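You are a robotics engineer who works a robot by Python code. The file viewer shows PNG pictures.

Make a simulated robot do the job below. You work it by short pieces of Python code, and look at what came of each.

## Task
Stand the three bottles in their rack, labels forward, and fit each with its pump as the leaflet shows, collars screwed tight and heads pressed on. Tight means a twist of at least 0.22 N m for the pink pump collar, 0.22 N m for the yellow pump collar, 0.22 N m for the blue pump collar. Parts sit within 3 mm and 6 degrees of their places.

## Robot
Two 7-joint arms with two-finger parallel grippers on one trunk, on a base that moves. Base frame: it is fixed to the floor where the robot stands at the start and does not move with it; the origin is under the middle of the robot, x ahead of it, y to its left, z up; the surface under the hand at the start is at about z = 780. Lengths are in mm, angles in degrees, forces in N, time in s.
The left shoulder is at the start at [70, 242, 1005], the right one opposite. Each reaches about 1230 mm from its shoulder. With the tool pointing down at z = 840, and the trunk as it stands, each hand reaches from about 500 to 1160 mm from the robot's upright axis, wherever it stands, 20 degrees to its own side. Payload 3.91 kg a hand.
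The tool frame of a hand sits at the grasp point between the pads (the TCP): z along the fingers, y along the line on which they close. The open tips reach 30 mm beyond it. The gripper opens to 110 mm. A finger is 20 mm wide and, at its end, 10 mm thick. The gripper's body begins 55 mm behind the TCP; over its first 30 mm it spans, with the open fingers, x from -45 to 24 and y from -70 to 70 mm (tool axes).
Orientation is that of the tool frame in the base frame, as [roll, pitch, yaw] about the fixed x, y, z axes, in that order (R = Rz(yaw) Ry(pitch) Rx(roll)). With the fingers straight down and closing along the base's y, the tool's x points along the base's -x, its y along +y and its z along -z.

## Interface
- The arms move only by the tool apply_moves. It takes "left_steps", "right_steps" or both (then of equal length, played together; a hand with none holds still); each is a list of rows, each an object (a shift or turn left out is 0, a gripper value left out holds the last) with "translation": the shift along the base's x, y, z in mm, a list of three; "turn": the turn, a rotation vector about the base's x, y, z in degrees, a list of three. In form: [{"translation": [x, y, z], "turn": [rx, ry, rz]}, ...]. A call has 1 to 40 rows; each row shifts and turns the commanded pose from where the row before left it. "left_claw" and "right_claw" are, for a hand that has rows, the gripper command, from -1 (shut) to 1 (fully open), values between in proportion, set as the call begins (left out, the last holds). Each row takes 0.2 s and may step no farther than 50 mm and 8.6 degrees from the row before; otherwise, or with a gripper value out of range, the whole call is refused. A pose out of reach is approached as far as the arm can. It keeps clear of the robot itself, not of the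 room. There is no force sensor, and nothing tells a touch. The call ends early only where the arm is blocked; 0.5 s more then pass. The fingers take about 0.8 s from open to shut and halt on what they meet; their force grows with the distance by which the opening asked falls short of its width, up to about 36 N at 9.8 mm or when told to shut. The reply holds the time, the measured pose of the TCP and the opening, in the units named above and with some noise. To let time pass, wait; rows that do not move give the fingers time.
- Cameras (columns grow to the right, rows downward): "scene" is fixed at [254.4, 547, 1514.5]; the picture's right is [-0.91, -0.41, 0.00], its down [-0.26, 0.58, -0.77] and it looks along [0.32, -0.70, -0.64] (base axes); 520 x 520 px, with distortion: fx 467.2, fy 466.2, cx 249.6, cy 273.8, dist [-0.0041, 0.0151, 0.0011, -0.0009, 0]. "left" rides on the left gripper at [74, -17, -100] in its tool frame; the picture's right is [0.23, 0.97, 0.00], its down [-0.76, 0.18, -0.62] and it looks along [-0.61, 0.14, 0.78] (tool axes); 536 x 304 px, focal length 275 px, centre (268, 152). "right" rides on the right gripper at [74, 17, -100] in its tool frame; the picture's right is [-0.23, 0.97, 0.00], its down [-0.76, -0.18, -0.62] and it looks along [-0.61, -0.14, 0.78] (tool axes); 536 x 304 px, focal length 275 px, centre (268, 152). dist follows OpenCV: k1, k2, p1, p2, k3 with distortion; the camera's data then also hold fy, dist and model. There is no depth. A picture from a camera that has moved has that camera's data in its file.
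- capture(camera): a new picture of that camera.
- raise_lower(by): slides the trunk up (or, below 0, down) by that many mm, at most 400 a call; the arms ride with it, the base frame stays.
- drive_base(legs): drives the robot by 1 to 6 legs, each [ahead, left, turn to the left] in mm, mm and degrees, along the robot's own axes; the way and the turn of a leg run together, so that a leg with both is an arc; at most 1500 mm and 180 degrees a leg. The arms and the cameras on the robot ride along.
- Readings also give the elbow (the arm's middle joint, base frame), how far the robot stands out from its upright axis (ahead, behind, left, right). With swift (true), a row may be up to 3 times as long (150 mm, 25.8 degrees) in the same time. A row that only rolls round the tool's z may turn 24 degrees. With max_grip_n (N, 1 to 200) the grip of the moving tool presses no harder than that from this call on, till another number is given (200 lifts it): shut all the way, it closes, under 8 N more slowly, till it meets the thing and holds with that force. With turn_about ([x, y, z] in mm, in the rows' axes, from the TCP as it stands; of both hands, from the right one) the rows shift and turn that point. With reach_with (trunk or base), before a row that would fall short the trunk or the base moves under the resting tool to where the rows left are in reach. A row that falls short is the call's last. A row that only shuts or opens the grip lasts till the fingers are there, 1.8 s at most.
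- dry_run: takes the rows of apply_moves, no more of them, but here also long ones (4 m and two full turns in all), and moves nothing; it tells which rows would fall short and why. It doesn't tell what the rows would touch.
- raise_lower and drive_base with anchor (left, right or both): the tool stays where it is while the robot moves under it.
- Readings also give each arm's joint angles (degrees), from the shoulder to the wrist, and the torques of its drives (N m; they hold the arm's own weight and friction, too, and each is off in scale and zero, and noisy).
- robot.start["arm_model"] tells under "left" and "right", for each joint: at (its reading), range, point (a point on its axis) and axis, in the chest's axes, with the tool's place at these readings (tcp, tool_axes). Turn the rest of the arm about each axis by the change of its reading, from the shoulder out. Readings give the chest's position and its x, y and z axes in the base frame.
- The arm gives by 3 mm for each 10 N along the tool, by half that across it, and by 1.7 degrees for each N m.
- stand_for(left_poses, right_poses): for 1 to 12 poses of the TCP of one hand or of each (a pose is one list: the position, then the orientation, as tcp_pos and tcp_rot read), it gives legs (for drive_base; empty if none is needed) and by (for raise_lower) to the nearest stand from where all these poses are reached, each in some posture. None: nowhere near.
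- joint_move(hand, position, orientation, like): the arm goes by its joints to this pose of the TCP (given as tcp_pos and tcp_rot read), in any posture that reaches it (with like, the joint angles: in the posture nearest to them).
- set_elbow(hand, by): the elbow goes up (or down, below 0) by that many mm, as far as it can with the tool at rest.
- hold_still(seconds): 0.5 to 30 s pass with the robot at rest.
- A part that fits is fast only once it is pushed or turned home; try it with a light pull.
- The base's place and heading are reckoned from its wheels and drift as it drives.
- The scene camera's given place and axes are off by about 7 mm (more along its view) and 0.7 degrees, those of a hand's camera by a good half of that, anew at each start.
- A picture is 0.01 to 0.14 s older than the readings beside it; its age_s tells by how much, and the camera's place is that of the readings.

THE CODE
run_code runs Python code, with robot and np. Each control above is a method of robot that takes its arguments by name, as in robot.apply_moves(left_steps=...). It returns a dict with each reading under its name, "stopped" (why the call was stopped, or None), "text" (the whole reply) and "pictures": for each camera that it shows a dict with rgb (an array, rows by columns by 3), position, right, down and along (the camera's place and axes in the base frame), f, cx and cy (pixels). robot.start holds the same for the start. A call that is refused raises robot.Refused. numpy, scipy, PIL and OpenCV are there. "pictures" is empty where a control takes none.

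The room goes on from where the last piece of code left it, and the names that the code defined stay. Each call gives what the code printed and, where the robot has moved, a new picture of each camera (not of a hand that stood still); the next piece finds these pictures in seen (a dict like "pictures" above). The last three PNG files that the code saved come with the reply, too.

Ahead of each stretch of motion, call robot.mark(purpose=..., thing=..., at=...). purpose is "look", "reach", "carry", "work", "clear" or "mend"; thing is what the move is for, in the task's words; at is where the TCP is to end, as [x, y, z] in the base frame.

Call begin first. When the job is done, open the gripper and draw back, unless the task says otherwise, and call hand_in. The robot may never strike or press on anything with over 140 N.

Request:
begin()

```text
The code runs in /workdir/runs/start0.
t: 0.0
left_tcp_pos: [814.3, 145.7, 1042.2]
left_tcp_rot: [179.9, -0.1, -180.0]
left_opening: 110.2
left_joint angles: [90.3, 33.5, -64.4, 92.2, 90.8, -115.4, 58.9]
left_joint torques: [56.93, 1.72, 10.21, -0.39, 0.35, 0.09, -0.41]
left_elbow: [539.0, 513.4, 1024.5]
right_tcp_pos: [744.0, -441.3, 1039.1]
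right_tcp_rot: [180.0, -0.1, -180.0]
right_opening: 110.0
right_joint angles: [89.4, 60.7, -63.4, 99.7, -86.1, 115.4, -140.3]
right_joint torques: [56.42, 1.37, 22.12, 2.45, -0.39, -0.39, 0.05]
right_elbow: [363.3, -697.6, 1017.3]
trunk travel left (down, up): [-450.0, 490.0]
robot x, y, heading: [-0.2, -2.1, 0.1]
stands out: [879.0, 270.0, 608.0, 793.0]
chest position: [10.5, -2.8, 1005.0]
chest axes: [[0.9999, 0.0, -0.0101], [0.0, 1.0, 0.0019], [0.0101, -0.0019, 0.9999]]
at 0 s; pictures: scene, right, left
```

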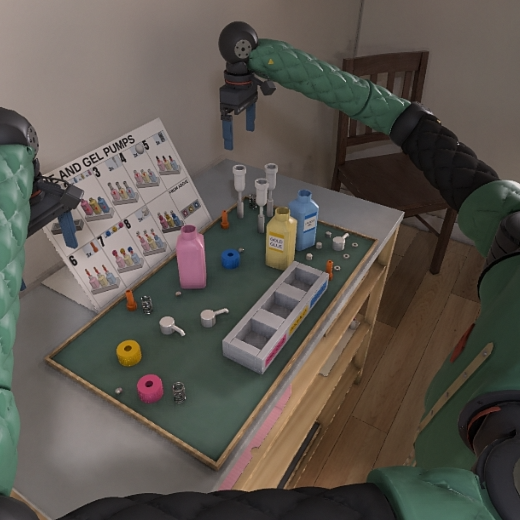

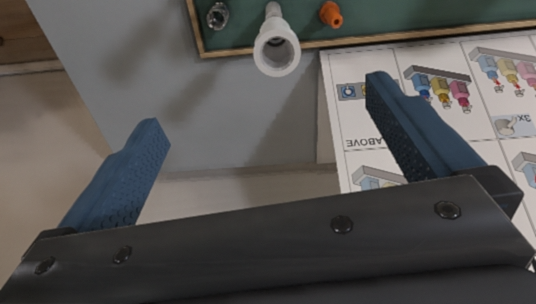

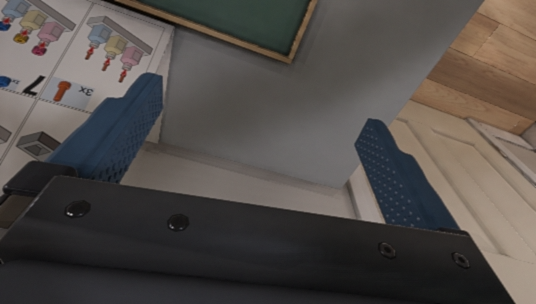

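```python
from PIL import Image
import cv2, json
print(robot.start.keys())
for k,v in robot.start['pictures'].items():
    print(k,{a:(b if a!='rgb' else b.shape) for a,b in v.items()})
print(robot.start['arm_model'])
im=robot.start['pictures']['scene']['rgb']
def crop(im,box,s,name):
    Image.fromarray(np.asarray(im).astype(np.uint8)).crop(box).resize(((box[2]-box[0])*s,(box[3]-box[1])*s),Image.LANCZOS).save(name)
crop(im,(30,110,230,320),5,'a.png')
crop(im,(190,150,390,320),5,'b.png')
crop(im,(90,260,290,430),5,'c.png')
```

```text
dict_keys(['stopped', 'text', 't', 'left_tcp_pos', 'left_tcp_rot', 'left_opening', 'left_joint angles', 'left_joint torques', 'left_elbow', 'right_tcp_pos', 'right_tcp_rot', 'right_opening', 'right_joint angles', 'right_joint torques', 'right_elbow', 'trunk travel left (down, up)', 'robot x, y, heading', 'stands out', 'chest position', 'chest axes', 'pictures', 'arm_model'])
scene {'position': array([ 254.4,  547. , 1514.5]), 'right': array([-0.9117, -0.4109,  0.    ]), 'down': array([-0.2632,  0.5841, -0.7678]), 'along': array([ 0.3155, -0.7   , -0.6406]), 'f': 467.2, 'cx': 249.6, 'cy': 273.8, 'fy': 466.2, 'dist': array([-0.0041,  0.0151,  0.0011, -0.0009,  0.    ]), 'model': 'radial', 'age_s': 0.08, 'rgb': (520, 520, 3)}
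right {'position': array([ 669.3, -424.8, 1139.2]), 'right': array([2.267e-01, 9.740e-01, 7.000e-04]), 'down': array([ 0.7622, -0.1779,  0.6224]), 'along': array([ 0.6063, -0.1405, -0.7827]), 'f': 274.9, 'cx': 268.0, 'cy': 152.0, 'age_s': 0.027, 'rgb': (304, 536, 3)}
left {'position': array([ 741.1,  126.6, 1142.3]), 'right': array([-0.2266,  0.974 ,  0.0018]), 'down': array([0.7624, 0.1762, 0.6226]), 'along': array([ 0.6061,  0.1424, -0.7825]), 'f': 274.9, 'cx': 268.0, 'cy': 152.0, 'age_s': 0.043, 'rgb': (304, 536, 3)}
{'left': {'at': [90.27, 33.51, -64.42, 92.22, 90.84, -115.4, 58.87], 'range': [[-66.0, 170.0], [-23.0, 147.0], [-147.0, 147.0], [2.0, 144.0], [-164.0, 164.0], [-115.0, 115.0], [-172.0, 172.0]], 'point': [[59.9, 157.8, 1.1], [59.9, 244.4, 0.9], [195.2, 334.0, 2.7], [529.0, 515.1, 23.3], [633.9, 411.1, 94.6], [789.7, 149.0, 243.9], [790.7, 148.9, 188.9]], 'axis': [[0.0, -1.0, 0.0019], [-0.0147, 0.0019, 0.9999], [-0.8337, -0.552, -0.0112], [0.2516, -0.3617, -0.8977], [-0.4588, 0.7722, -0.4397], [-0.8558, -0.5171, -0.0152], [-0.0192, 0.0024, 0.9998]], 'slides': [False, False, False, False, False, False, False], 'tcp': [793.3, 148.6, 53.9], 'tool_axes': [[-0.9998, -0.0002, -0.0192], [-0.0001, 1.0, -0.0024], [0.0192, -0.0024, -0.9998]]}, 'right': {'at': [89.4, 60.68, -63.42, 99.67, -86.07, 115.37, -140.28], 'range': [[-66.0, 170.0], [-23.0, 147.0], [-147.0, 147.0], [2.0, 144.0], [-164.0, 164.0], [-115.0, 115.0], [-172.0, 172.0]], 'point': [[59.9, -153.9, 1.7], [59.9, -240.6, 1.8], [139.3, -382.0, 2.1], [353.7, -695.8, 19.2], [486.1, -632.5, 92.3], [719.2, -435.9, 241.5], [720.2, -436.1, 186.6]], 'axis': [[0.0, -1.0, 0.0019], [-0.0004, -0.0019, -1.0], [0.4897, -0.8719, 0.0015], [-0.3898, -0.2174, 0.8949], [0.6866, 0.579, 0.4397], [-0.639, 0.7691, -0.0149], [0.0192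, -0.0034, -0.9998]], 'slides': [False, False, False, False, False, False, False], 'tcp': [722.8, -436.6, 51.6], 'tool_axes': [[-0.9998, -0.0001, -0.0192], [0.0, 1.0, -0.0034], [0.0192, -0.0034, -0.9998]]}}
at 0 s; pictures: a.png, b.png, c.png
```

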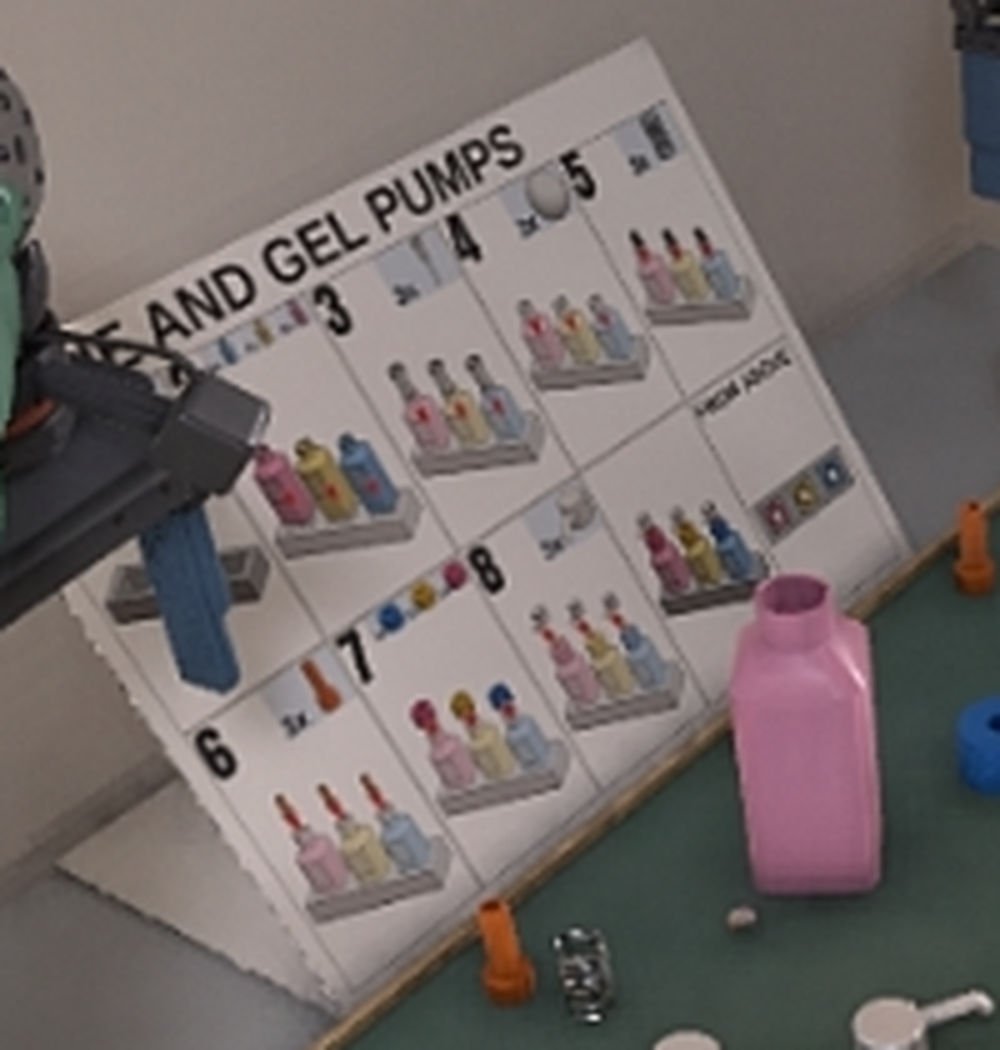

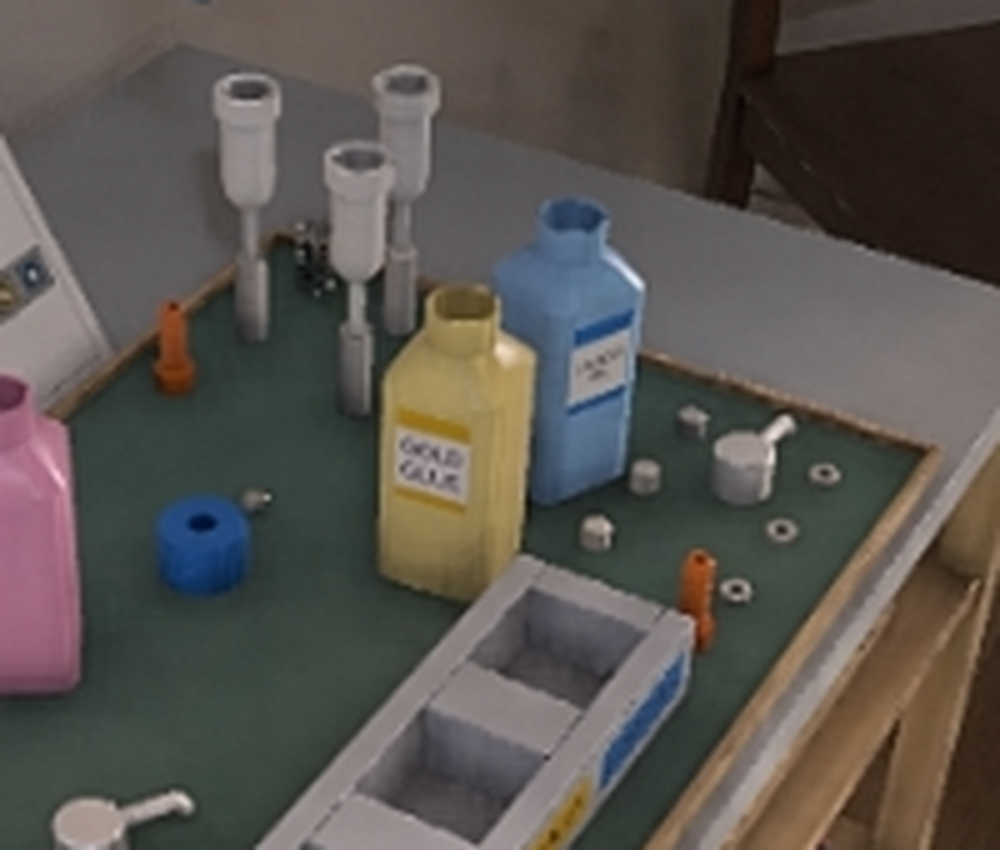

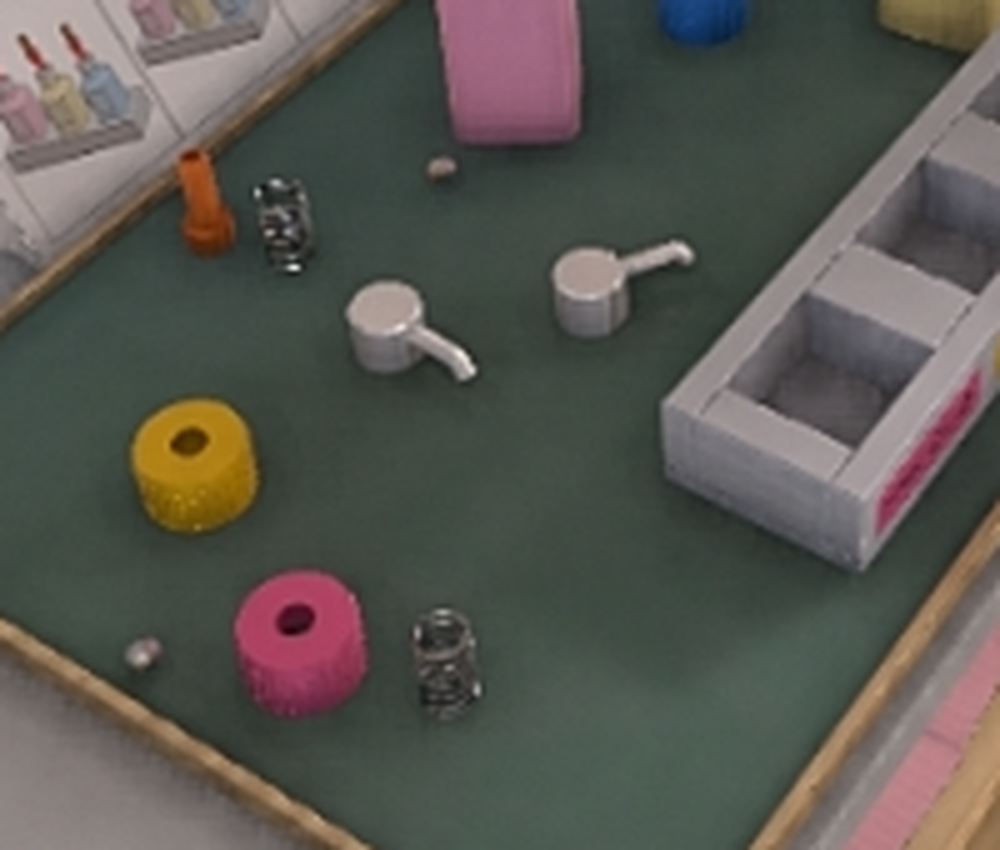

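```python
from scipy.spatial.transform import Rotation as Rot
np.set_printoptions(precision=1,suppress=True)
def ray(c,u,v):
    if 'dist' in c:
        K=np.array([[c['f'],0,c['cx']],[0,c['fy'],c['cy']],[0,0,1]])
        x,y=cv2.undistortPoints(np.array([[[u,v]]],float),K,np.array(c['dist'],float))[0,0]
    else:
        x=(u-c['cx'])/c['f'];y=(v-c['cy'])/c['f']
    d=np.array(c['right'])*x+np.array(c['down'])*y+np.array(c['along'])
    return np.array(c['position'],float),d/np.linalg.norm(d)
def onz(c,u,v,z):
    o,d=ray(c,u,v); return o+d*(z-o[2])/d[2]
def proj(c,P):
    P=np.atleast_2d(np.array(P,float))-c['position']
    x=P@c['right'];y=P@c['down'];z=P@c['along']
    x=x/z;y=y/z
    if 'dist' in c:
        k1,k2,p1,p2,k3=c['dist'];r2=x*x+y*y;k=1+k1*r2+k2*r2*r2
        x,y=x*k+2*p1*x*y+p2*(r2+2*x*x),y*k+p1*(r2+2*y*y)+2*p2*x*y
        return np.c_[x*c['f']+c['cx'],y*c['fy']+c['cy']]
    return np.c_[x*c['f']+c['cx'],y*c['f']+c['cy']]
S0=robot.start['pictures']['scene'];R0=robot.start['pictures']['right'];L0=robot.start['pictures']['left']
pts={'mat1':(47,359),'mat2':(218,469),'mat3':(377,239),'mat4':(245,197),
'pinkB':(192.5,286),'yelB':(281,264),'bluB':(303,246),'pinkC':(150,396),'yelC':(129,360),'bluC':(231,264),
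'ball1':(118.6,391),'ball2':(178,293.6),'ball3':(241.4,250),'spr1':(179.6,400),'spr2':(147,312),'spr3':(253,207),
'pis1':(131.6,308),'pis2':(225,226.5),'pis3':(329.5,278),'head1':(167,330.5),'head2':(208,323.5),'head3':(338.6,247.5),
'st1':(240.6,217),'st2':(261.2,231.5),'st3':(270,215.5),'rack_a':(223.6,354.5),'rack_b':(262,374),'leafL':(97,314),'leafR':(213,222)}
for k,p in pts.items(): print(k,onz(S0,*p,783))
def up(c,s=3,name='a.png',rot=True,box=None):
    im=Image.fromarray(np.asarray(c['rgb']).astype(np.uint8))
    if box: im=im.crop(box)
    im=im.resize((im.width*s,im.height*s),Image.LANCZOS)
    if rot: im=im.rotate(180)
    im.save(name)
up(R0,3,'a.png');up(L0,3,'b.png')
```

```text
mat1 [875.  157.6 783. ]
mat2 [457.4 221.4 783. ]
mat3 [ 362.6 -526.6  783. ]
mat4 [ 777.9 -580.4  783. ]
pinkB [ 719.4 -155.5  783. ]
yelB [ 558.7 -319.7  783. ]
bluB [ 533.5 -414.6  783. ]
pinkC [637.5 147.6 783. ]
yelC [723.8  92.5 783. ]
bluC [ 673.  -268.2  783. ]
ball1 [697.5 162.3 783. ]
ball2 [ 736.9 -118.3  783. ]
ball3 [ 674.  -331.9  783. ]
spr1 [582.8 132.6 783. ]
spr2 [768.2 -37.4 783. ]
spr3 [ 732.3 -537.8  783. ]
pis1 [806.9 -34.  783. ]
pis2 [ 761.7 -412.   783. ]
pis3 [ 431.9 -317.3  783. ]
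head1 [697.5  -7.6 783. ]
head2 [627.6 -61.8 783. ]
head3 [ 446.2 -446.7  783. ]
st1 [ 742.7 -473.7  783. ]
st2 [ 660.2 -430.9  783. ]
st3 [ 669.  -515.7  783. ]
rack_a [557.7   2.1 783. ]
rack_b [467.6  15.4 783. ]
leafL [865.5  13.3 783. ]
leafR [ 802.7 -418.3  783. ]
at 0 s; pictures: a.png, b.png
```

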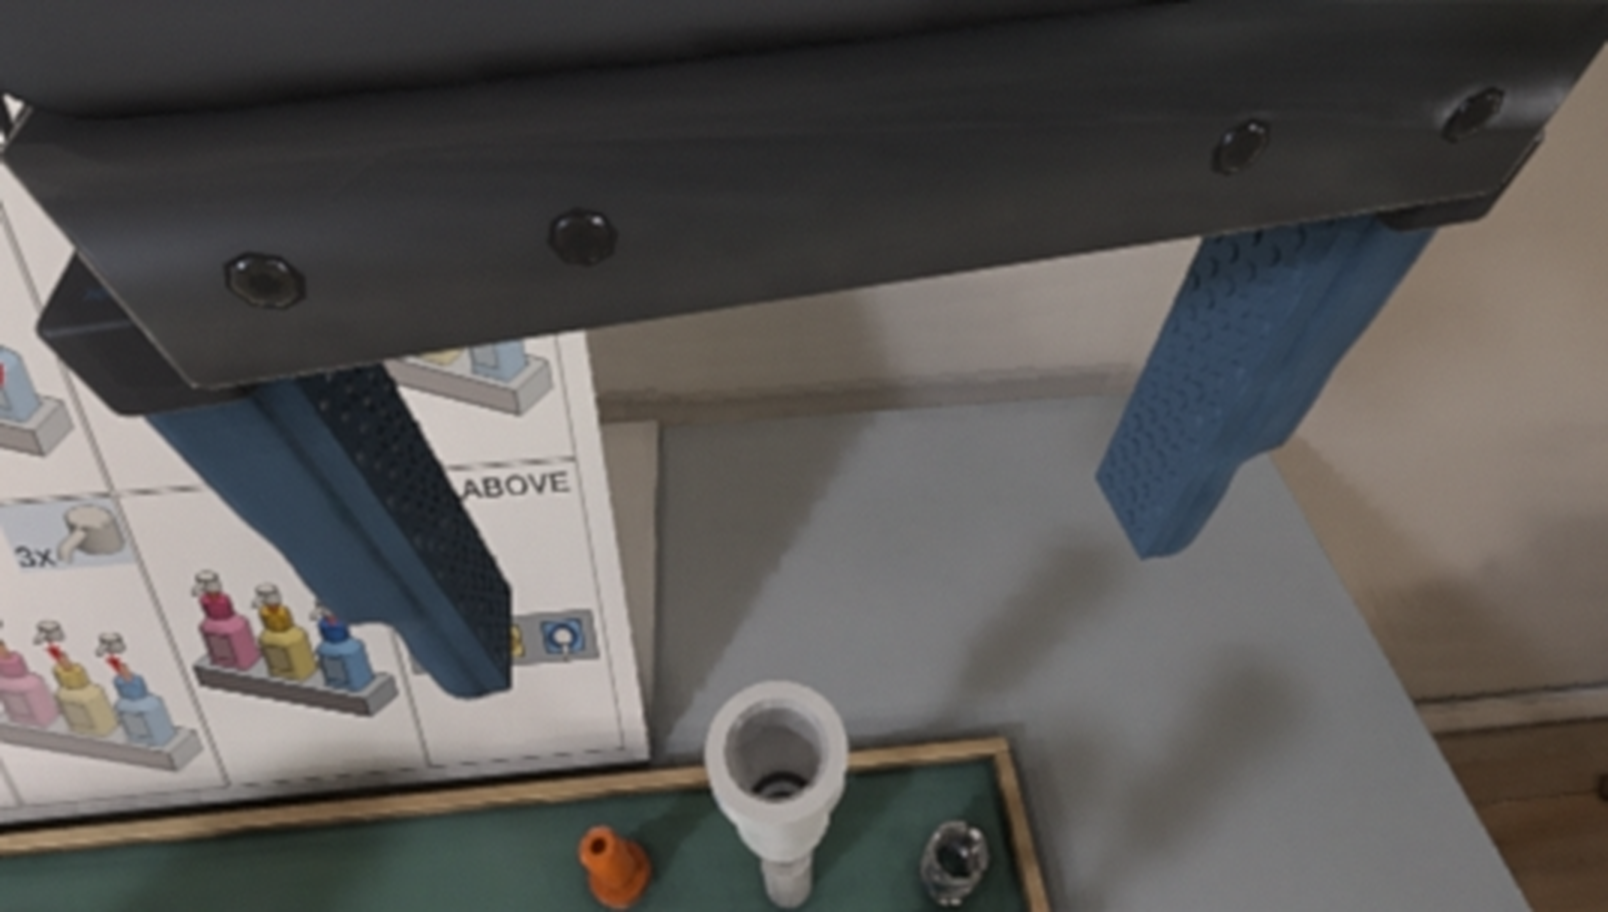

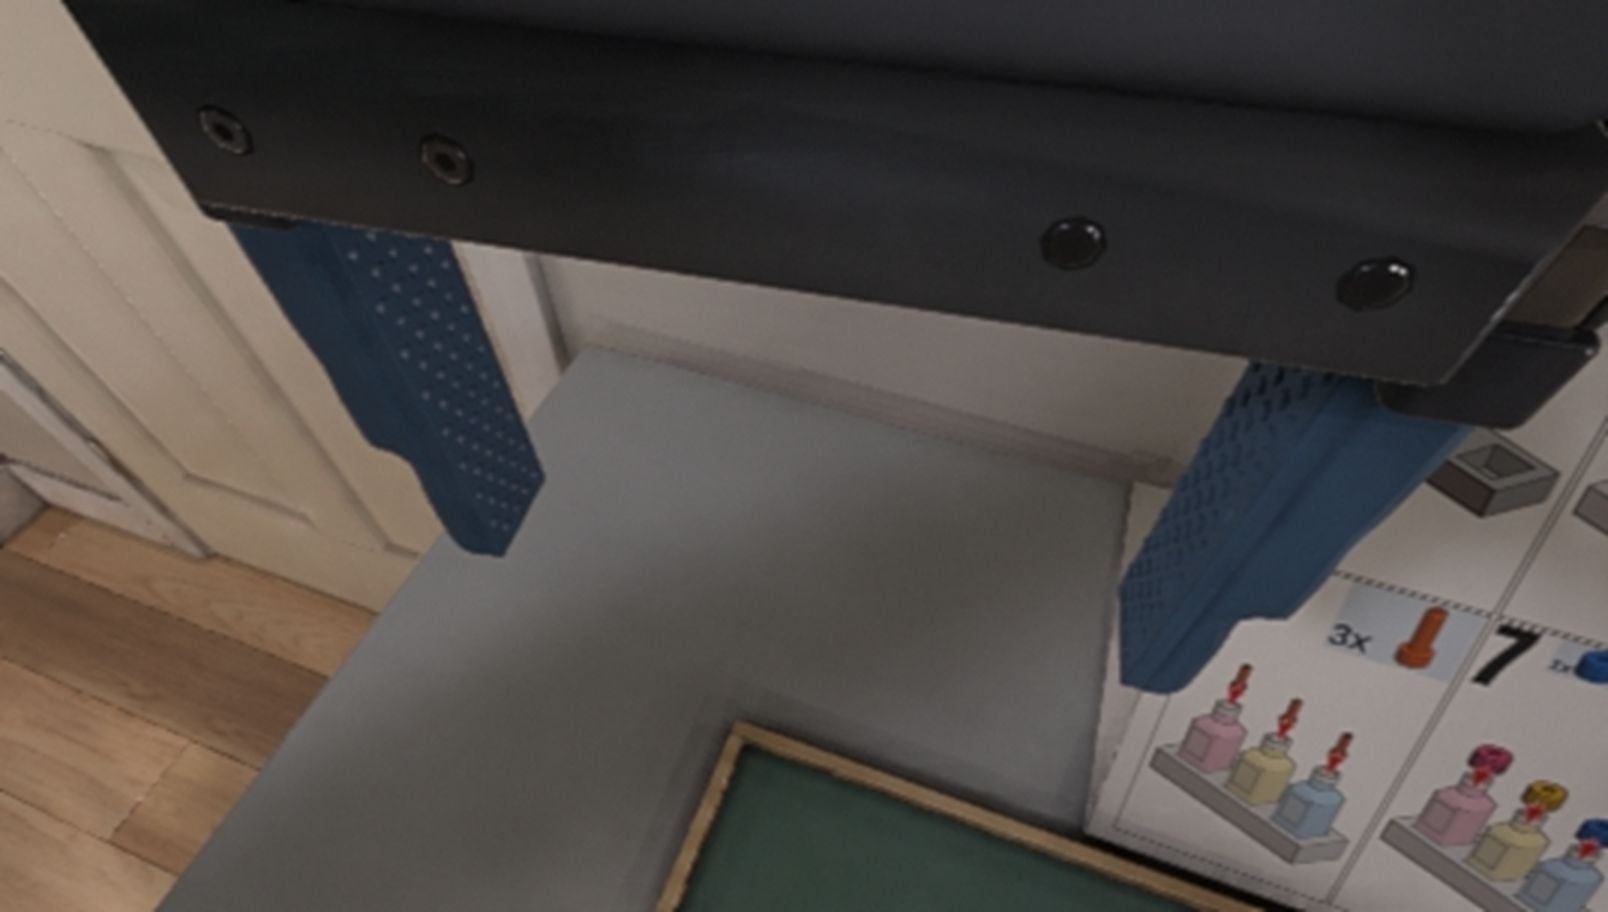

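```python
def cap(cam,n=6):
    rs=[robot.capture(camera=cam) for i in range(n)]
    cs=[r['pictures'][cam] for r in rs]
    c=dict(cs[-1]); c['rgb']=np.mean([x['rgb'].astype(float) for x in cs],0)
    for k in ['position','right','down','along']: c[k]=np.mean([x[k] for x in cs],0)
    c['all']=cs; c['rs']=rs
    return c
S1=cap('scene',12)
print(S1['rs'][0].keys())
print([r['t'] for r in S1['rs']])
print(np.array([r['left_tcp_pos']+r['left_tcp_rot'] for r in S1['rs']]) if isinstance(S1['rs'][0]['left_tcp_pos'],list) else np.array([np.r_[r['left_tcp_pos'],r['left_tcp_rot']] for r in S1['rs']]))
crop(S1['rgb'],(210,250,340,380),8,'a.png')
crop(S1['rgb'],(215,155,365,290),8,'b.png')
crop(S1['rgb'],(110,215,250,345),8,'c.png')
```

```text
dict_keys(['stopped', 'text', 'taken', 'pictures'])
Traceback (most recent call last):
  File "code3", line 11, in <module>
    print([r['t'] for r in S1['rs']])
           ~^^^^^
KeyError: 't'
at 0 s; pictures: none, as the robot has not moved
```

```python
print(S1['rs'][0]['text'],S1['rs'][0]['taken'])
crop(S1['rgb'],(210,250,340,380),8,'a.png')
crop(S1['rgb'],(215,155,365,290),8,'b.png')
crop(S1['rgb'],(110,215,250,345),8,'c.png')
R1=cap('right',6)
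for c in R1['all']: print(c['position'],np.round(c['along']*1000,1))
print(np.std([x['rgb'].astype(float) for x in S1['all']],0).mean())
```

```text
taken 
[ 669.3 -424.8 1139.2] [ 606.3 -140.5 -782.7]
[ 669.3 -424.8 1139.2] [ 606.3 -140.5 -782.7]
[ 669.3 -424.8 1139.2] [ 606.3 -140.5 -782.7]
[ 669.3 -424.8 1139.2] [ 606.3 -140.5 -782.7]
[ 669.3 -424.8 1139.2] [ 606.3 -140.5 -782.7]
[ 669.3 -424.8 1139.2] [ 606.3 -140.5 -782.7]
0.7164013151228509
at 0 s; pictures: a.png, b.png, c.png
```

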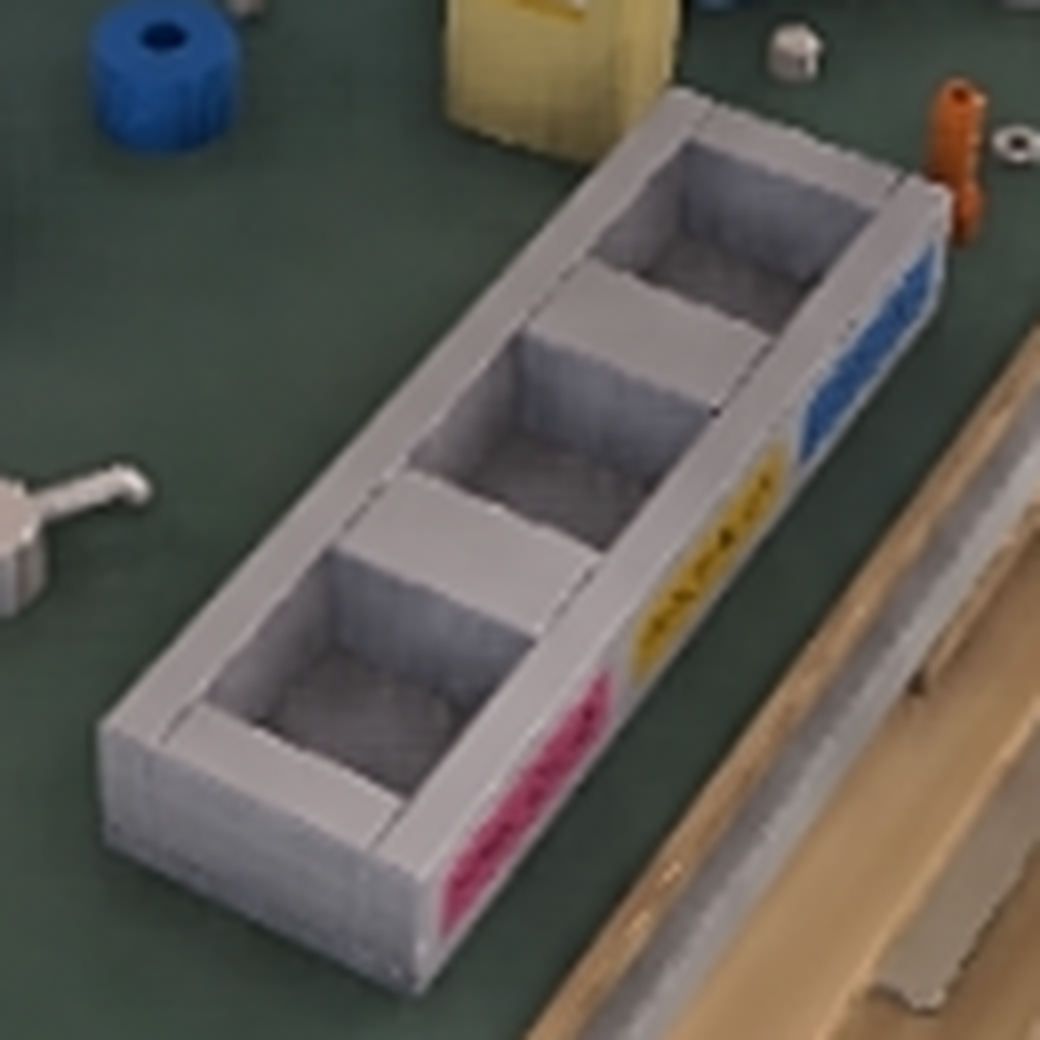

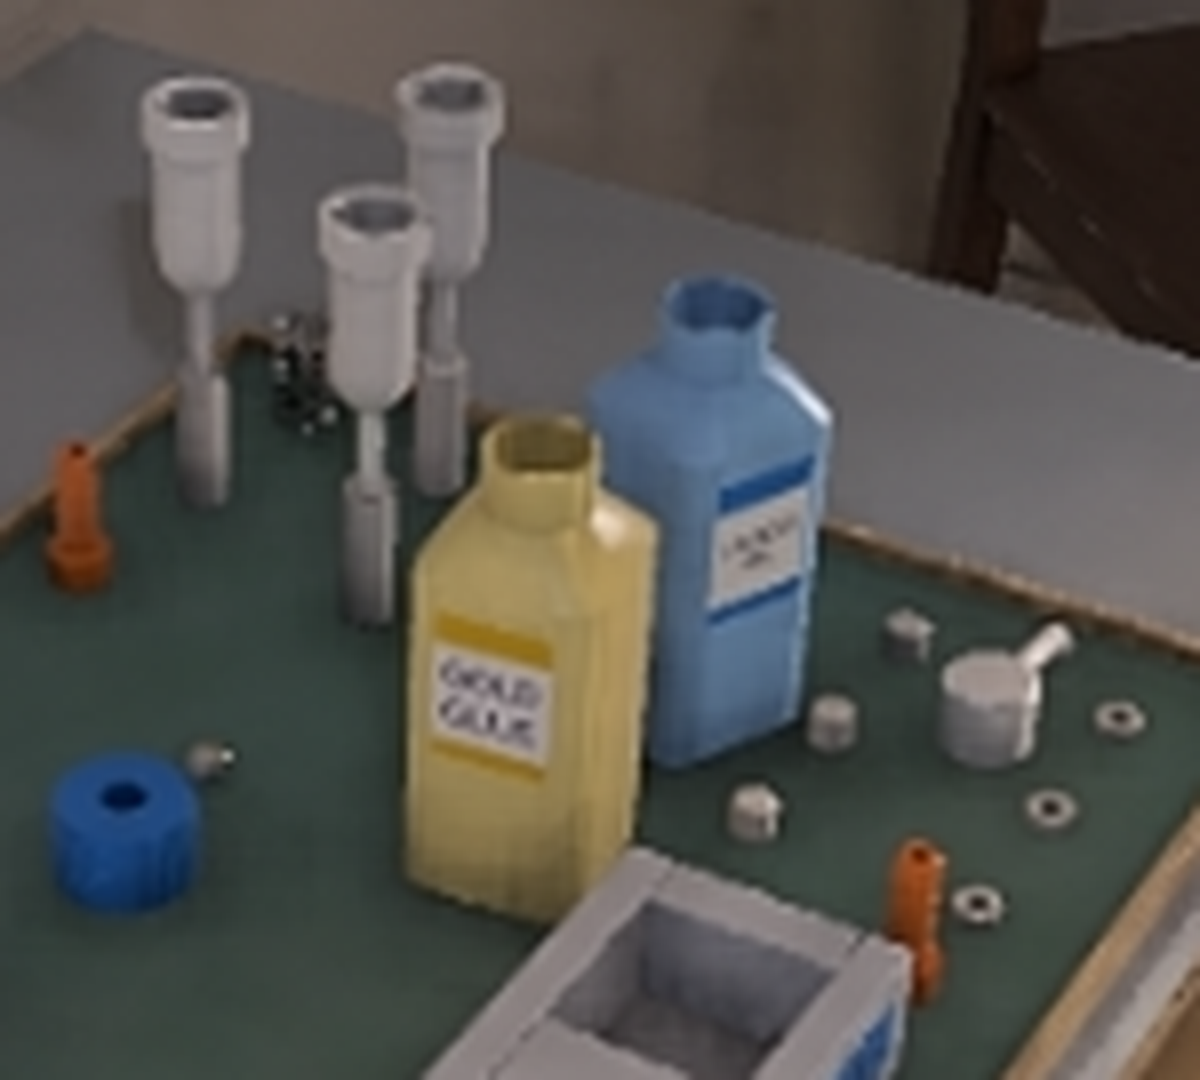

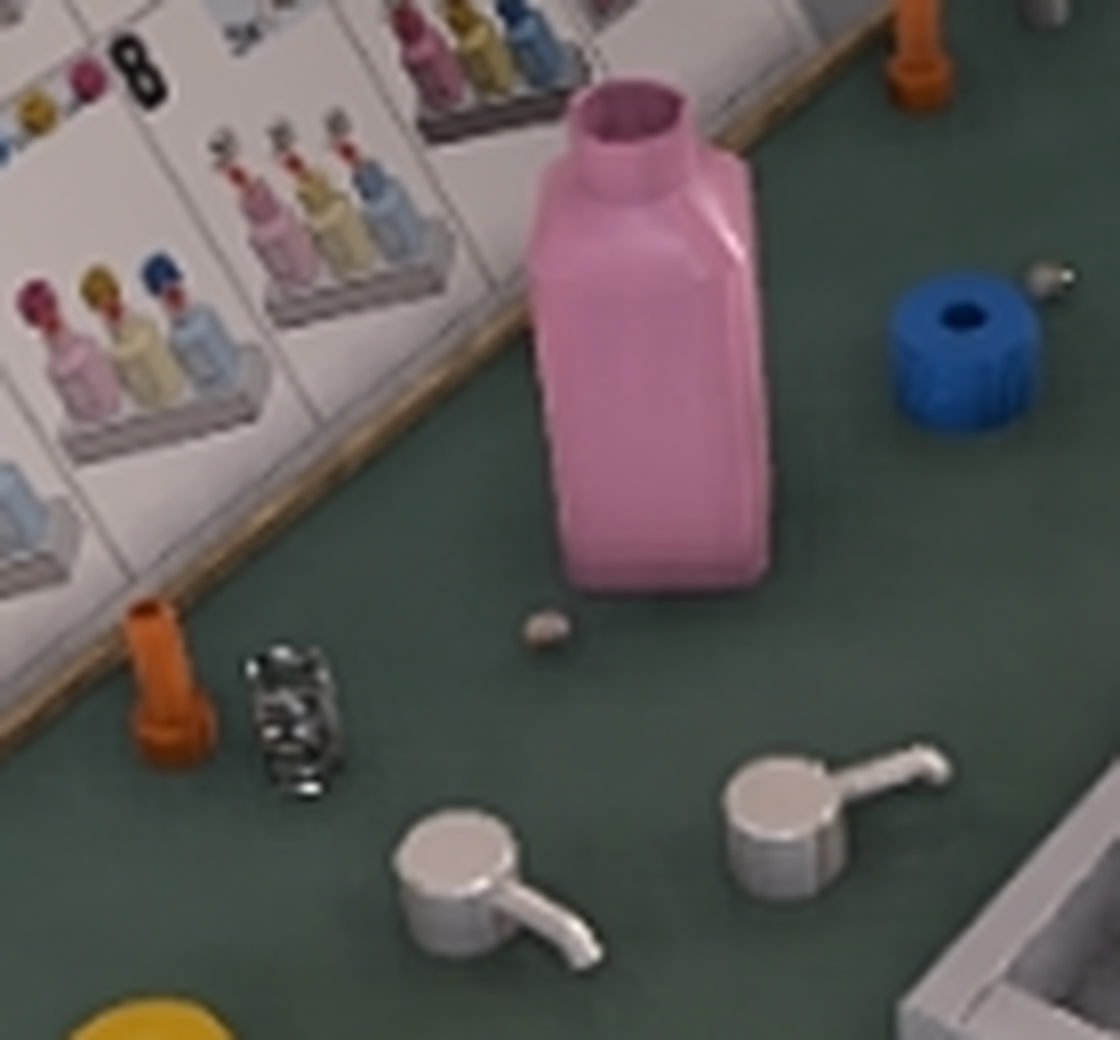

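```python
def height(c,top,bot,z0):
    B=onz(c,*bot,z0);o,d=ray(c,*top)
    t=((B-o)[:2]@d[:2])/(d[:2]@d[:2]); P=o+t*d
    return B,P
f=lambda X,Y:(210+X/8,250+Y/8)
print(height(S1,f(100,725),f(105,838),783),height(S1,f(428,872),f(420,995),783))
for n,ps in {'rack':[(100,725),(428,872),(948,192),(675,87)],'p':[(205,700),(403,797),(540,634),(335,548)],'y':[(408,468),(603,550),(718,410),(525,332)],'b':[(588,258),(775,335),(875,210),(693,140)]}.items():
    Q=np.array([onz(S1,*f(*p),822) for p in ps]);print(n,Q[:,:2].round(1).tolist(),Q.mean(0),np.linalg.norm(Q-np.roll(Q,1,0),axis=1))
g=lambda X,Y:(215+X/8,155+Y/8)
h=lambda X,Y:(110+X/8,215+Y/8)
print('body1',height(S1,g(196,102),g(205,495),783))
print('body2',height(S1,g(374,213),g(370,615),783))
print('body3',height(S1,g(450,94),g(440,485),783))
print('yel',onz(S1,*g(412,880),783),onz(S1,*g(555,925),783))
print('blu',onz(S1,*g(680,770),783),onz(S1,*g(800,715),783))
print('pink',onz(S1,*h(570,585),783),onz(S1,*h(765,585),783))
for z in (905,915,925):
    print(z,onz(S1,*g(541,445),z),onz(S1,*g(719,305),z),onz(S1,*h(631,112),z))
AM=robot.start['arm_model']
def fk(side,q,chest=None):
    m=AM[side];Rr=np.eye(3);t=np.zeros(3);pts=[]
    for i in range(7):
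        a=np.array(m['axis'][i]);a=a/np.linalg.norm(a);p=np.array(m['point'][i])
        pts.append(Rr@p+t)
        Ri=Rot.from_rotvec(a*np.radians(q[i]-m['at'][i])).as_matrix()
        t=Rr@(p-Ri@p)+t;Rr=Rr@Ri
    return Rr@np.array(m['tcp'])+t,Rr@np.array(m['tool_axes']).T,np.array(pts)
for s in ('left','right'):
    p,Rr,pp=fk(s,AM[s]['at']);C=np.array(robot.start['chest axes']).T
    print(C@p+robot.start['chest position'],np.round(C@Rr,3).tolist())
```

```text
(array([558.3,   3.1, 783. ]), array([558. ,   3. , 825.3])) (array([466.3,  15.8, 783. ]), array([465.3,  15.4, 829. ]))
rack [[559.4, 0.4], [467.5, 10.0], [428.7, -284.1], [517.6, -297.9]] [ 493.3 -142.9  822. ] [301.2  92.5 296.6  90. ]
p [[539.4, -17.8], [482.1, -9.0], [471.8, -72.8], [531.5, -79.4]] [506.2 -44.7 822. ] [62.1 58.  64.7 60.1]
y [[526.0, -114.6], [467.9, -107.3], [458.5, -169.7], [517.8, -177.5]] [ 492.5 -142.3  822. ] [63.5 58.6 63.1 59.8]
b [[513.2, -214.0], [454.3, -204.8], [445.5, -267.7], [504.1, -276.3]] [ 479.3 -240.7  822. ] [63.  59.6 63.5 59.2]
body1 (array([ 742.9, -474.3,  783. ]), array([ 743.8, -473.9,  937.5]))
body2 (array([ 659.4, -429.3,  783. ]), array([ 660.5, -428.9,  937.4]))
body3 (array([ 668.7, -515. ,  783. ]), array([ 669.6, -514.7,  937.1]))
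yel [ 590.3 -301.1  783. ] [ 541.6 -298.7  783. ]
blu [ 533.  -389.6  783. ] [ 507.  -434.5  783. ]
pink [ 739.8 -138.   783. ] [ 687.5 -161.6  783. ]
905 [ 580.1 -371.3  905. ] [ 558.3 -473.5  905. ] [ 748.3 -208.7  905. ]
915 [ 574.8 -356.2  915. ] [ 553.3 -456.7  915. ] [ 740.2 -196.3  915. ]
925 [ 569.4 -341.2  925. ] [ 548.4 -440.   925. ] [ 732.1 -183.9  925. ]
[ 804.3  145.7 1051.2] [[-1.0, -0.0, 0.009], [-0.0, 1.0, -0.001], [-0.009, -0.0, -1.0]]
[ 733.7 -439.5 1048.5] [[-1.0, -0.0, 0.009], [-0.0, 1.0, -0.002], [-0.009, -0.001, -1.0]]
at 0 s; pictures: none, as the robot has not moved
```

```python
ST=dict(robot.start)
def Rdown(psi,tilt=0):
    # psi: heading of the camera's look (0 = +x); tilt>0 tips fingers toward the look direction
    return (Rot.from_euler('z',psi,degrees=True)*Rot.from_euler('y',-tilt,degrees=True)).as_matrix()@np.diag([-1.,1,-1])
def Rof(rpy): return Rot.from_euler('xyz',rpy,degrees=True).as_matrix()
def rpy(Rm): return Rot.from_matrix(Rm).as_euler('xyz',degrees=True)
def rowsto(p0,R0_,wps):
    rows=[];p=np.array(p0,float);Rr=R0_
    for P,Rn in wps:
        rows.append({'translation':(np.array(P)-p).tolist(),'turn':Rot.from_matrix(Rn@Rr.T).as_rotvec(degrees=True).tolist()});p=np.array(P,float);Rr=Rn
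    return rows
def dry(side,wps):
    r=robot.dry_run(**{side+'_steps':rowsto(ST[side+'_tcp_pos'],Rof(ST[side+'_tcp_rot']),wps)})
    print(side,r['text'])
dry('right',[((560,-330,1040),Rdown(-93)),((560,-330,880),Rdown(-93)),((560,-330,960),Rdown(-93)),((492,-142,960),Rdown(-8)),((492,-142,880),Rdown(-8))])
dry('right',[((479,-240,1060),Rdown(-8)),((479,-240,880),Rdown(-8)),((432,-317,820),Rdown(-8))])
dry('left',[((506,-45,1060),Rdown(-8)),((506,-45,880),Rdown(-8)),((492,-142,930),Rdown(-8)),((479,-240,930),Rdown(-8))])
print(robot.stand_for(right_poses=[[*p,*rpy(Rdown(-8))] for p in [(479,-240,1060),(506,-45,1060),(432,-317,820),(506,-45,900),(742,-474,1030)]]))
```

```text
right every row is in reach
right right hand would fall short: row 3 (row 3: joint 4 at its end (1 is at the shoulder); short by 70.0 mm and 0.0 degrees; the last pose is in reach with the trunk moved by -150.0 mm; with reach_with the robot looks for a place from which the rows are in reach)
left every row is in reach
{'stopped': None, 'text': 'legs: [[-75.0, 0.0, 0.0]]\nby: 0.0', 'legs': [[-75.0, 0.0, 0.0]], 'by': 0.0, 'pictures': {}}
at 0 s; pictures: scene
```

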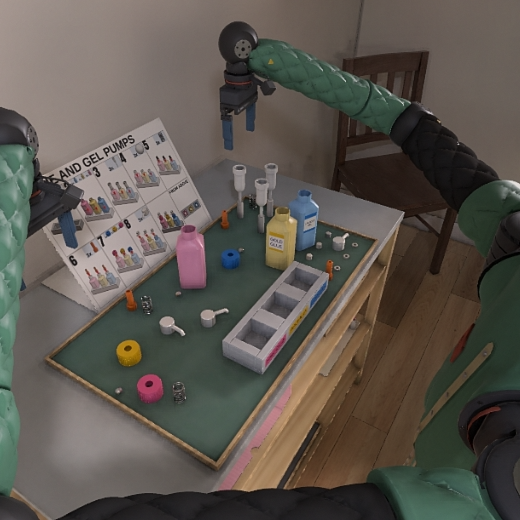

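```python
from scipy.optimize import least_squares
def ik(side,P,Rt,dx=0,dz=0,q0=None,w7=0.0):
    m=AM[side];rg=np.array(m['range']);mid=rg.mean(1);hw=(rg[:,1]-rg[:,0])/2
    q0=np.array(m['at'] if q0 is None else q0,float);q0=np.clip(q0,rg[:,0]+.5,rg[:,1]-.5)
    off=np.array([20.5+dx,-2.8,996+dz]);C=np.array(robot.start['chest axes']).T
    def f(q):
        p,Rr,_=fk(side,q);p=C@p+off;Rr=C@Rr
        w=np.ones(7);w[6]=w7
        return np.r_[p-P,Rot.from_matrix(Rr@Rt.T).as_rotvec()*300,w*((q-mid)/hw)**3*1.0,(q-q0)*0.002]
    lo=rg[:,0].copy();hi=rg[:,1].copy();lo[6]=-500;hi[6]=500
    r=least_squares(f,q0,bounds=(lo,hi),max_nfev=60)
    p,Rr,pp=fk(side,r.x)
    return r.x,np.linalg.norm(r.fun[:6]),C@pp[3]+off
for dx,dz in [(0,0),(-130,0),(-130,120),(-150,200)]:
    print('---',dx,dz)
    for side,P in [('right',(479,-240,1060)),('right',(506,-45,1060)),('right',(479,-240,900)),('right',(432,-317,815)),('right',(742,-474,1030)),('left',(506,-45,930)),('left',(492,-142,930)),('left',(807,-34,815)),('left',(583,132,815))]:
        q,e,el=ik(side,np.array(P),Rdown(-8),dx,dz);print(side,P,q,round(e,1),el)
```

```text
--- 0 0
right (479, -240, 1060) [125.5  62.1 -93.4 134.5 -58.4  98.1 -97.9] 0.0 [ 314.3 -704.1 1160.7]
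right (506, -45, 1060) [124.5  37.4 -94.1 126.8 -57.9  87.7 -84.4] 0.0 [ 454.2 -542.8 1250.7]
right (479, -240, 900) [108.5  65.  -95.9 142.1 -76.6  90.6 -95.2] 0.0 [ 330.4 -717.7 1076.5]
right (432, -317, 815) [  84.2   77.9  -82.4  144.   -86.3   92.7 -105.9] 29.2 [ 229.1 -764.6  986.5]
right (742, -474, 1030) [ 116.    64.8  -99.6   98.6  -77.   102.2 -137.8] 0.0 [ 319.6 -717.3 1106.6]
left (506, -45, 930) [111.5  26.6 -95.2 127.5 108.1 -82.1  90.8] 0.0 [ 546.9  450.6 1177. ]
left (492, -142, 930) [111.2  15.1 -94.  121.2 108.5 -81.   96. ] 0.0 [ 577.2  346.8 1186.3]
left (807, -34, 815) [ 96.7  22.6 -98.2  91.9  96.  -84.2  60.6] 0.0 [ 591.   415.2 1051.5]
left (583, 132, 815) [ 99.   47.7 -99.1 129.2  93.2 -84.3  72.9] 0.0 [ 467.6  616.8 1052.2]
--- -130 0
right (479, -240, 1060) [ 123.9   55.7 -100.   119.9  -64.6   96.4 -108. ] 0.0 [ 232.2 -669.4 1178.2]
right (506, -45, 1060) [122.5  34.5 -99.5 112.3 -61.9  88.9 -96.8] 0.0 [ 347.2 -519.5 1242. ]
right (479, -240, 900) [ 108.    58.5  -99.3  126.4  -78.9   89.4 -105. ] 0.0 [ 250.8 -685.4 1087.8]
right (432, -317, 815) [  94.3   70.5  -93.7  132.6  -88.7   89.3 -109.9] 0.0 [ 165.7 -740.7 1010.4]
right (742, -474, 1030) [ 115.6   52.2 -105.8   78.2  -75.8   97.8 -147.2] 0.0 [ 279.3 -648.6 1143.3]
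left (506, -45, 930) [109.2  26.2 -97.4 112.9 106.3 -84.6  76.8] 0.0 [ 425.5  447.7 1156.7]
left (492, -142, 930) [108.7  16.  -96.3 107.6 106.9 -83.8  81.7] 0.0 [ 453.6  355.2 1163.1]
left (807, -34, 815) [ 93.9  15.  -95.8  68.9  95.3 -86.9  45.6] 0.0 [ 481.4  345.5 1029. ]
left (583, 132, 815) [ 97.2  42.9 -97.9 112.3  93.7 -85.2  60.9] 0.0 [ 368.9  582.8 1044.3]
--- -130 120
right (479, -240, 1060) [ 112.3   58.   -99.5  125.3  -75.    91.  -105.6] 0.0 [ 246.5 -682.8 1231.4]
right (506, -45, 1060) [ 112.7   35.5 -100.6  117.4  -72.3   84.3  -92.7] 0.0 [ 378.9 -527.5 1288.6]
right (479, -240, 900) [  93.8   59.   -97.8  127.3  -91.2   85.2 -103.8] 0.0 [ 260.1 -688.  1132.3]
right (432, -317, 815) [  77.3   69.6  -90.4  131.  -101.5   83.7 -109.9] 0.0 [ 167.9 -737.5 1067.4]
right (742, -474, 1030) [ 104.9   55.1 -101.3   82.6  -81.7   92.1 -145.2] 0.0 [ 280.4 -665.9 1196.8]
left (506, -45, 930) [ 99.1  26.1 -99.7 114.6  95.2 -81.5  79.4] 0.0 [ 446.6  447.1 1190.2]
left (492, -142, 930) [ 99.1  15.7 -99.1 109.2  96.2 -80.9  84.3] 0.0 [ 475.1  352.6 1195. ]
left (807, -34, 815) [ 84.7  14.5 -93.7  67.4  87.1 -83.3  45.2] 0.0 [ 480.7  340.9 1064.7]
left (583, 132, 815) [ 85.7  42.5 -97.1 110.9  83.4 -81.8  61.1] 0.0 [ 372.4  579.8 1080.2]
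--- -150 200
right (479, -240, 1060) [ 103.4   57.7  -99.2  124.5  -82.9   87.8 -105.9] 0.0 [ 242.9 -681.  1265. ]
right (506, -45, 1060) [ 105.2   35.2 -101.5  116.5  -80.    82.2  -92.6] 0.0 [ 379.1 -525.2 1311. ]
right (479, -240, 900) [  84.5   57.5  -96.5  123.5  -98.7   82.4 -105.2] 0.0 [ 250.5 -679.4 1161.7]
right (432, -317, 815) [  68.4   66.7  -89.2  125.7 -108.2   79.7 -111.4] 0.0 [ 161.1 -725.5 1106. ]
right (742, -474, 1030) [  96.4   53.9  -97.5   80.1  -85.9   88.4 -146.1] 0.0 [ 277.  -658.8 1231. ]
left (506, -45, 930) [  91.4   25.7 -100.2  111.5   87.7  -80.6   77.9] 0.0 [ 433.5  443.4 1202.7]
left (492, -142, 930) [  91.6   15.4 -100.1  106.2   88.8  -80.3   82.8] 0.0 [ 461.4  350.3 1205.2]
left (807, -34, 815) [ 78.   11.6 -90.7  59.8  81.4 -81.4  41. ] 0.0 [ 455.8  313.7 1084.8]
left (583, 132, 815) [ 77.3  40.8 -94.8 105.5  77.1 -80.1  58.3] 0.0 [ 353.   566.6 1098.7]
at 0 s; pictures: none, as the robot has not moved
```

```python
LOG=[]
def upd(r):
    for k,v in r.items():
        if k not in('pictures',): ST[k]=v
    LOG.append({k:v for k,v in r.items() if k!='pictures'})
    return r
robot.mark(purpose='reach',thing='the bottles',at=[614,-441,1039])
r=upd(robot.drive_base(legs=[[-130,0,0]]))
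print(r['text'])
VIEWS=[]
def view(side,n=4):
    c=cap(side,n);c.pop('all');c.pop('rs')
    c['side']=side
    if side!='scene':
        c['tcp']=np.array(ST[side+'_tcp_pos']);c['R']=Rof(ST[side+'_tcp_rot']);c['open']=ST[side+'_opening']
    c['id']=len(VIEWS);VIEWS.append(c);return c
for c,s in((R0,'right'),(L0,'left')):
    c=dict(c);c.update(side=s,tcp=np.array(robot.start[s+'_tcp_pos']),R=Rof(robot.start[s+'_tcp_rot']),open=110,id=len(VIEWS));VIEWS.append(c)
a=view('right');b=view('left')
up(a,3,'a.png');up(b,3,'b.png')
```

```text
t: 1.7
left_tcp_pos: [681.3, 142.4, 1042.9]
left_tcp_rot: [180.0, 0.0, 179.8]
left_opening: 110.2
left_joint angles: [90.3, 33.5, -64.4, 92.3, 90.8, -115.5, 58.9]
left_joint torques: [55.01, 1.06, 9.71, -0.64, 0.24, 0.19, -0.47]
left_elbow: [407.8, 511.9, 1024.9]
right_tcp_pos: [608.7, -442.0, 1039.8]
right_tcp_rot: [179.9, 0.0, 179.9]
right_opening: 110.0
right_joint angles: [89.4, 60.7, -63.4, 99.7, -86.0, 115.4, -140.2]
right_joint torques: [53.87, 0.27, 22.47, 1.64, -0.41, -0.38, 0.2]
right_elbow: [230.4, -698.8, 1018.9]
trunk travel left (down, up): [-450.0, 490.0]
robot x, y, heading: [-131.3, -0.1, -0.5]
stands out: [877.0, 270.0, 608.0, 793.0]
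chest position: [-122.7, -3.1, 1005.1]
chest axes: [[1.0, -0.0027, -0.0088], [0.0027, 1.0, 0.0019], [0.0088, -0.0019, 1.0]]
at 2 s; pictures: scene, right, left, a.png, b.png
```

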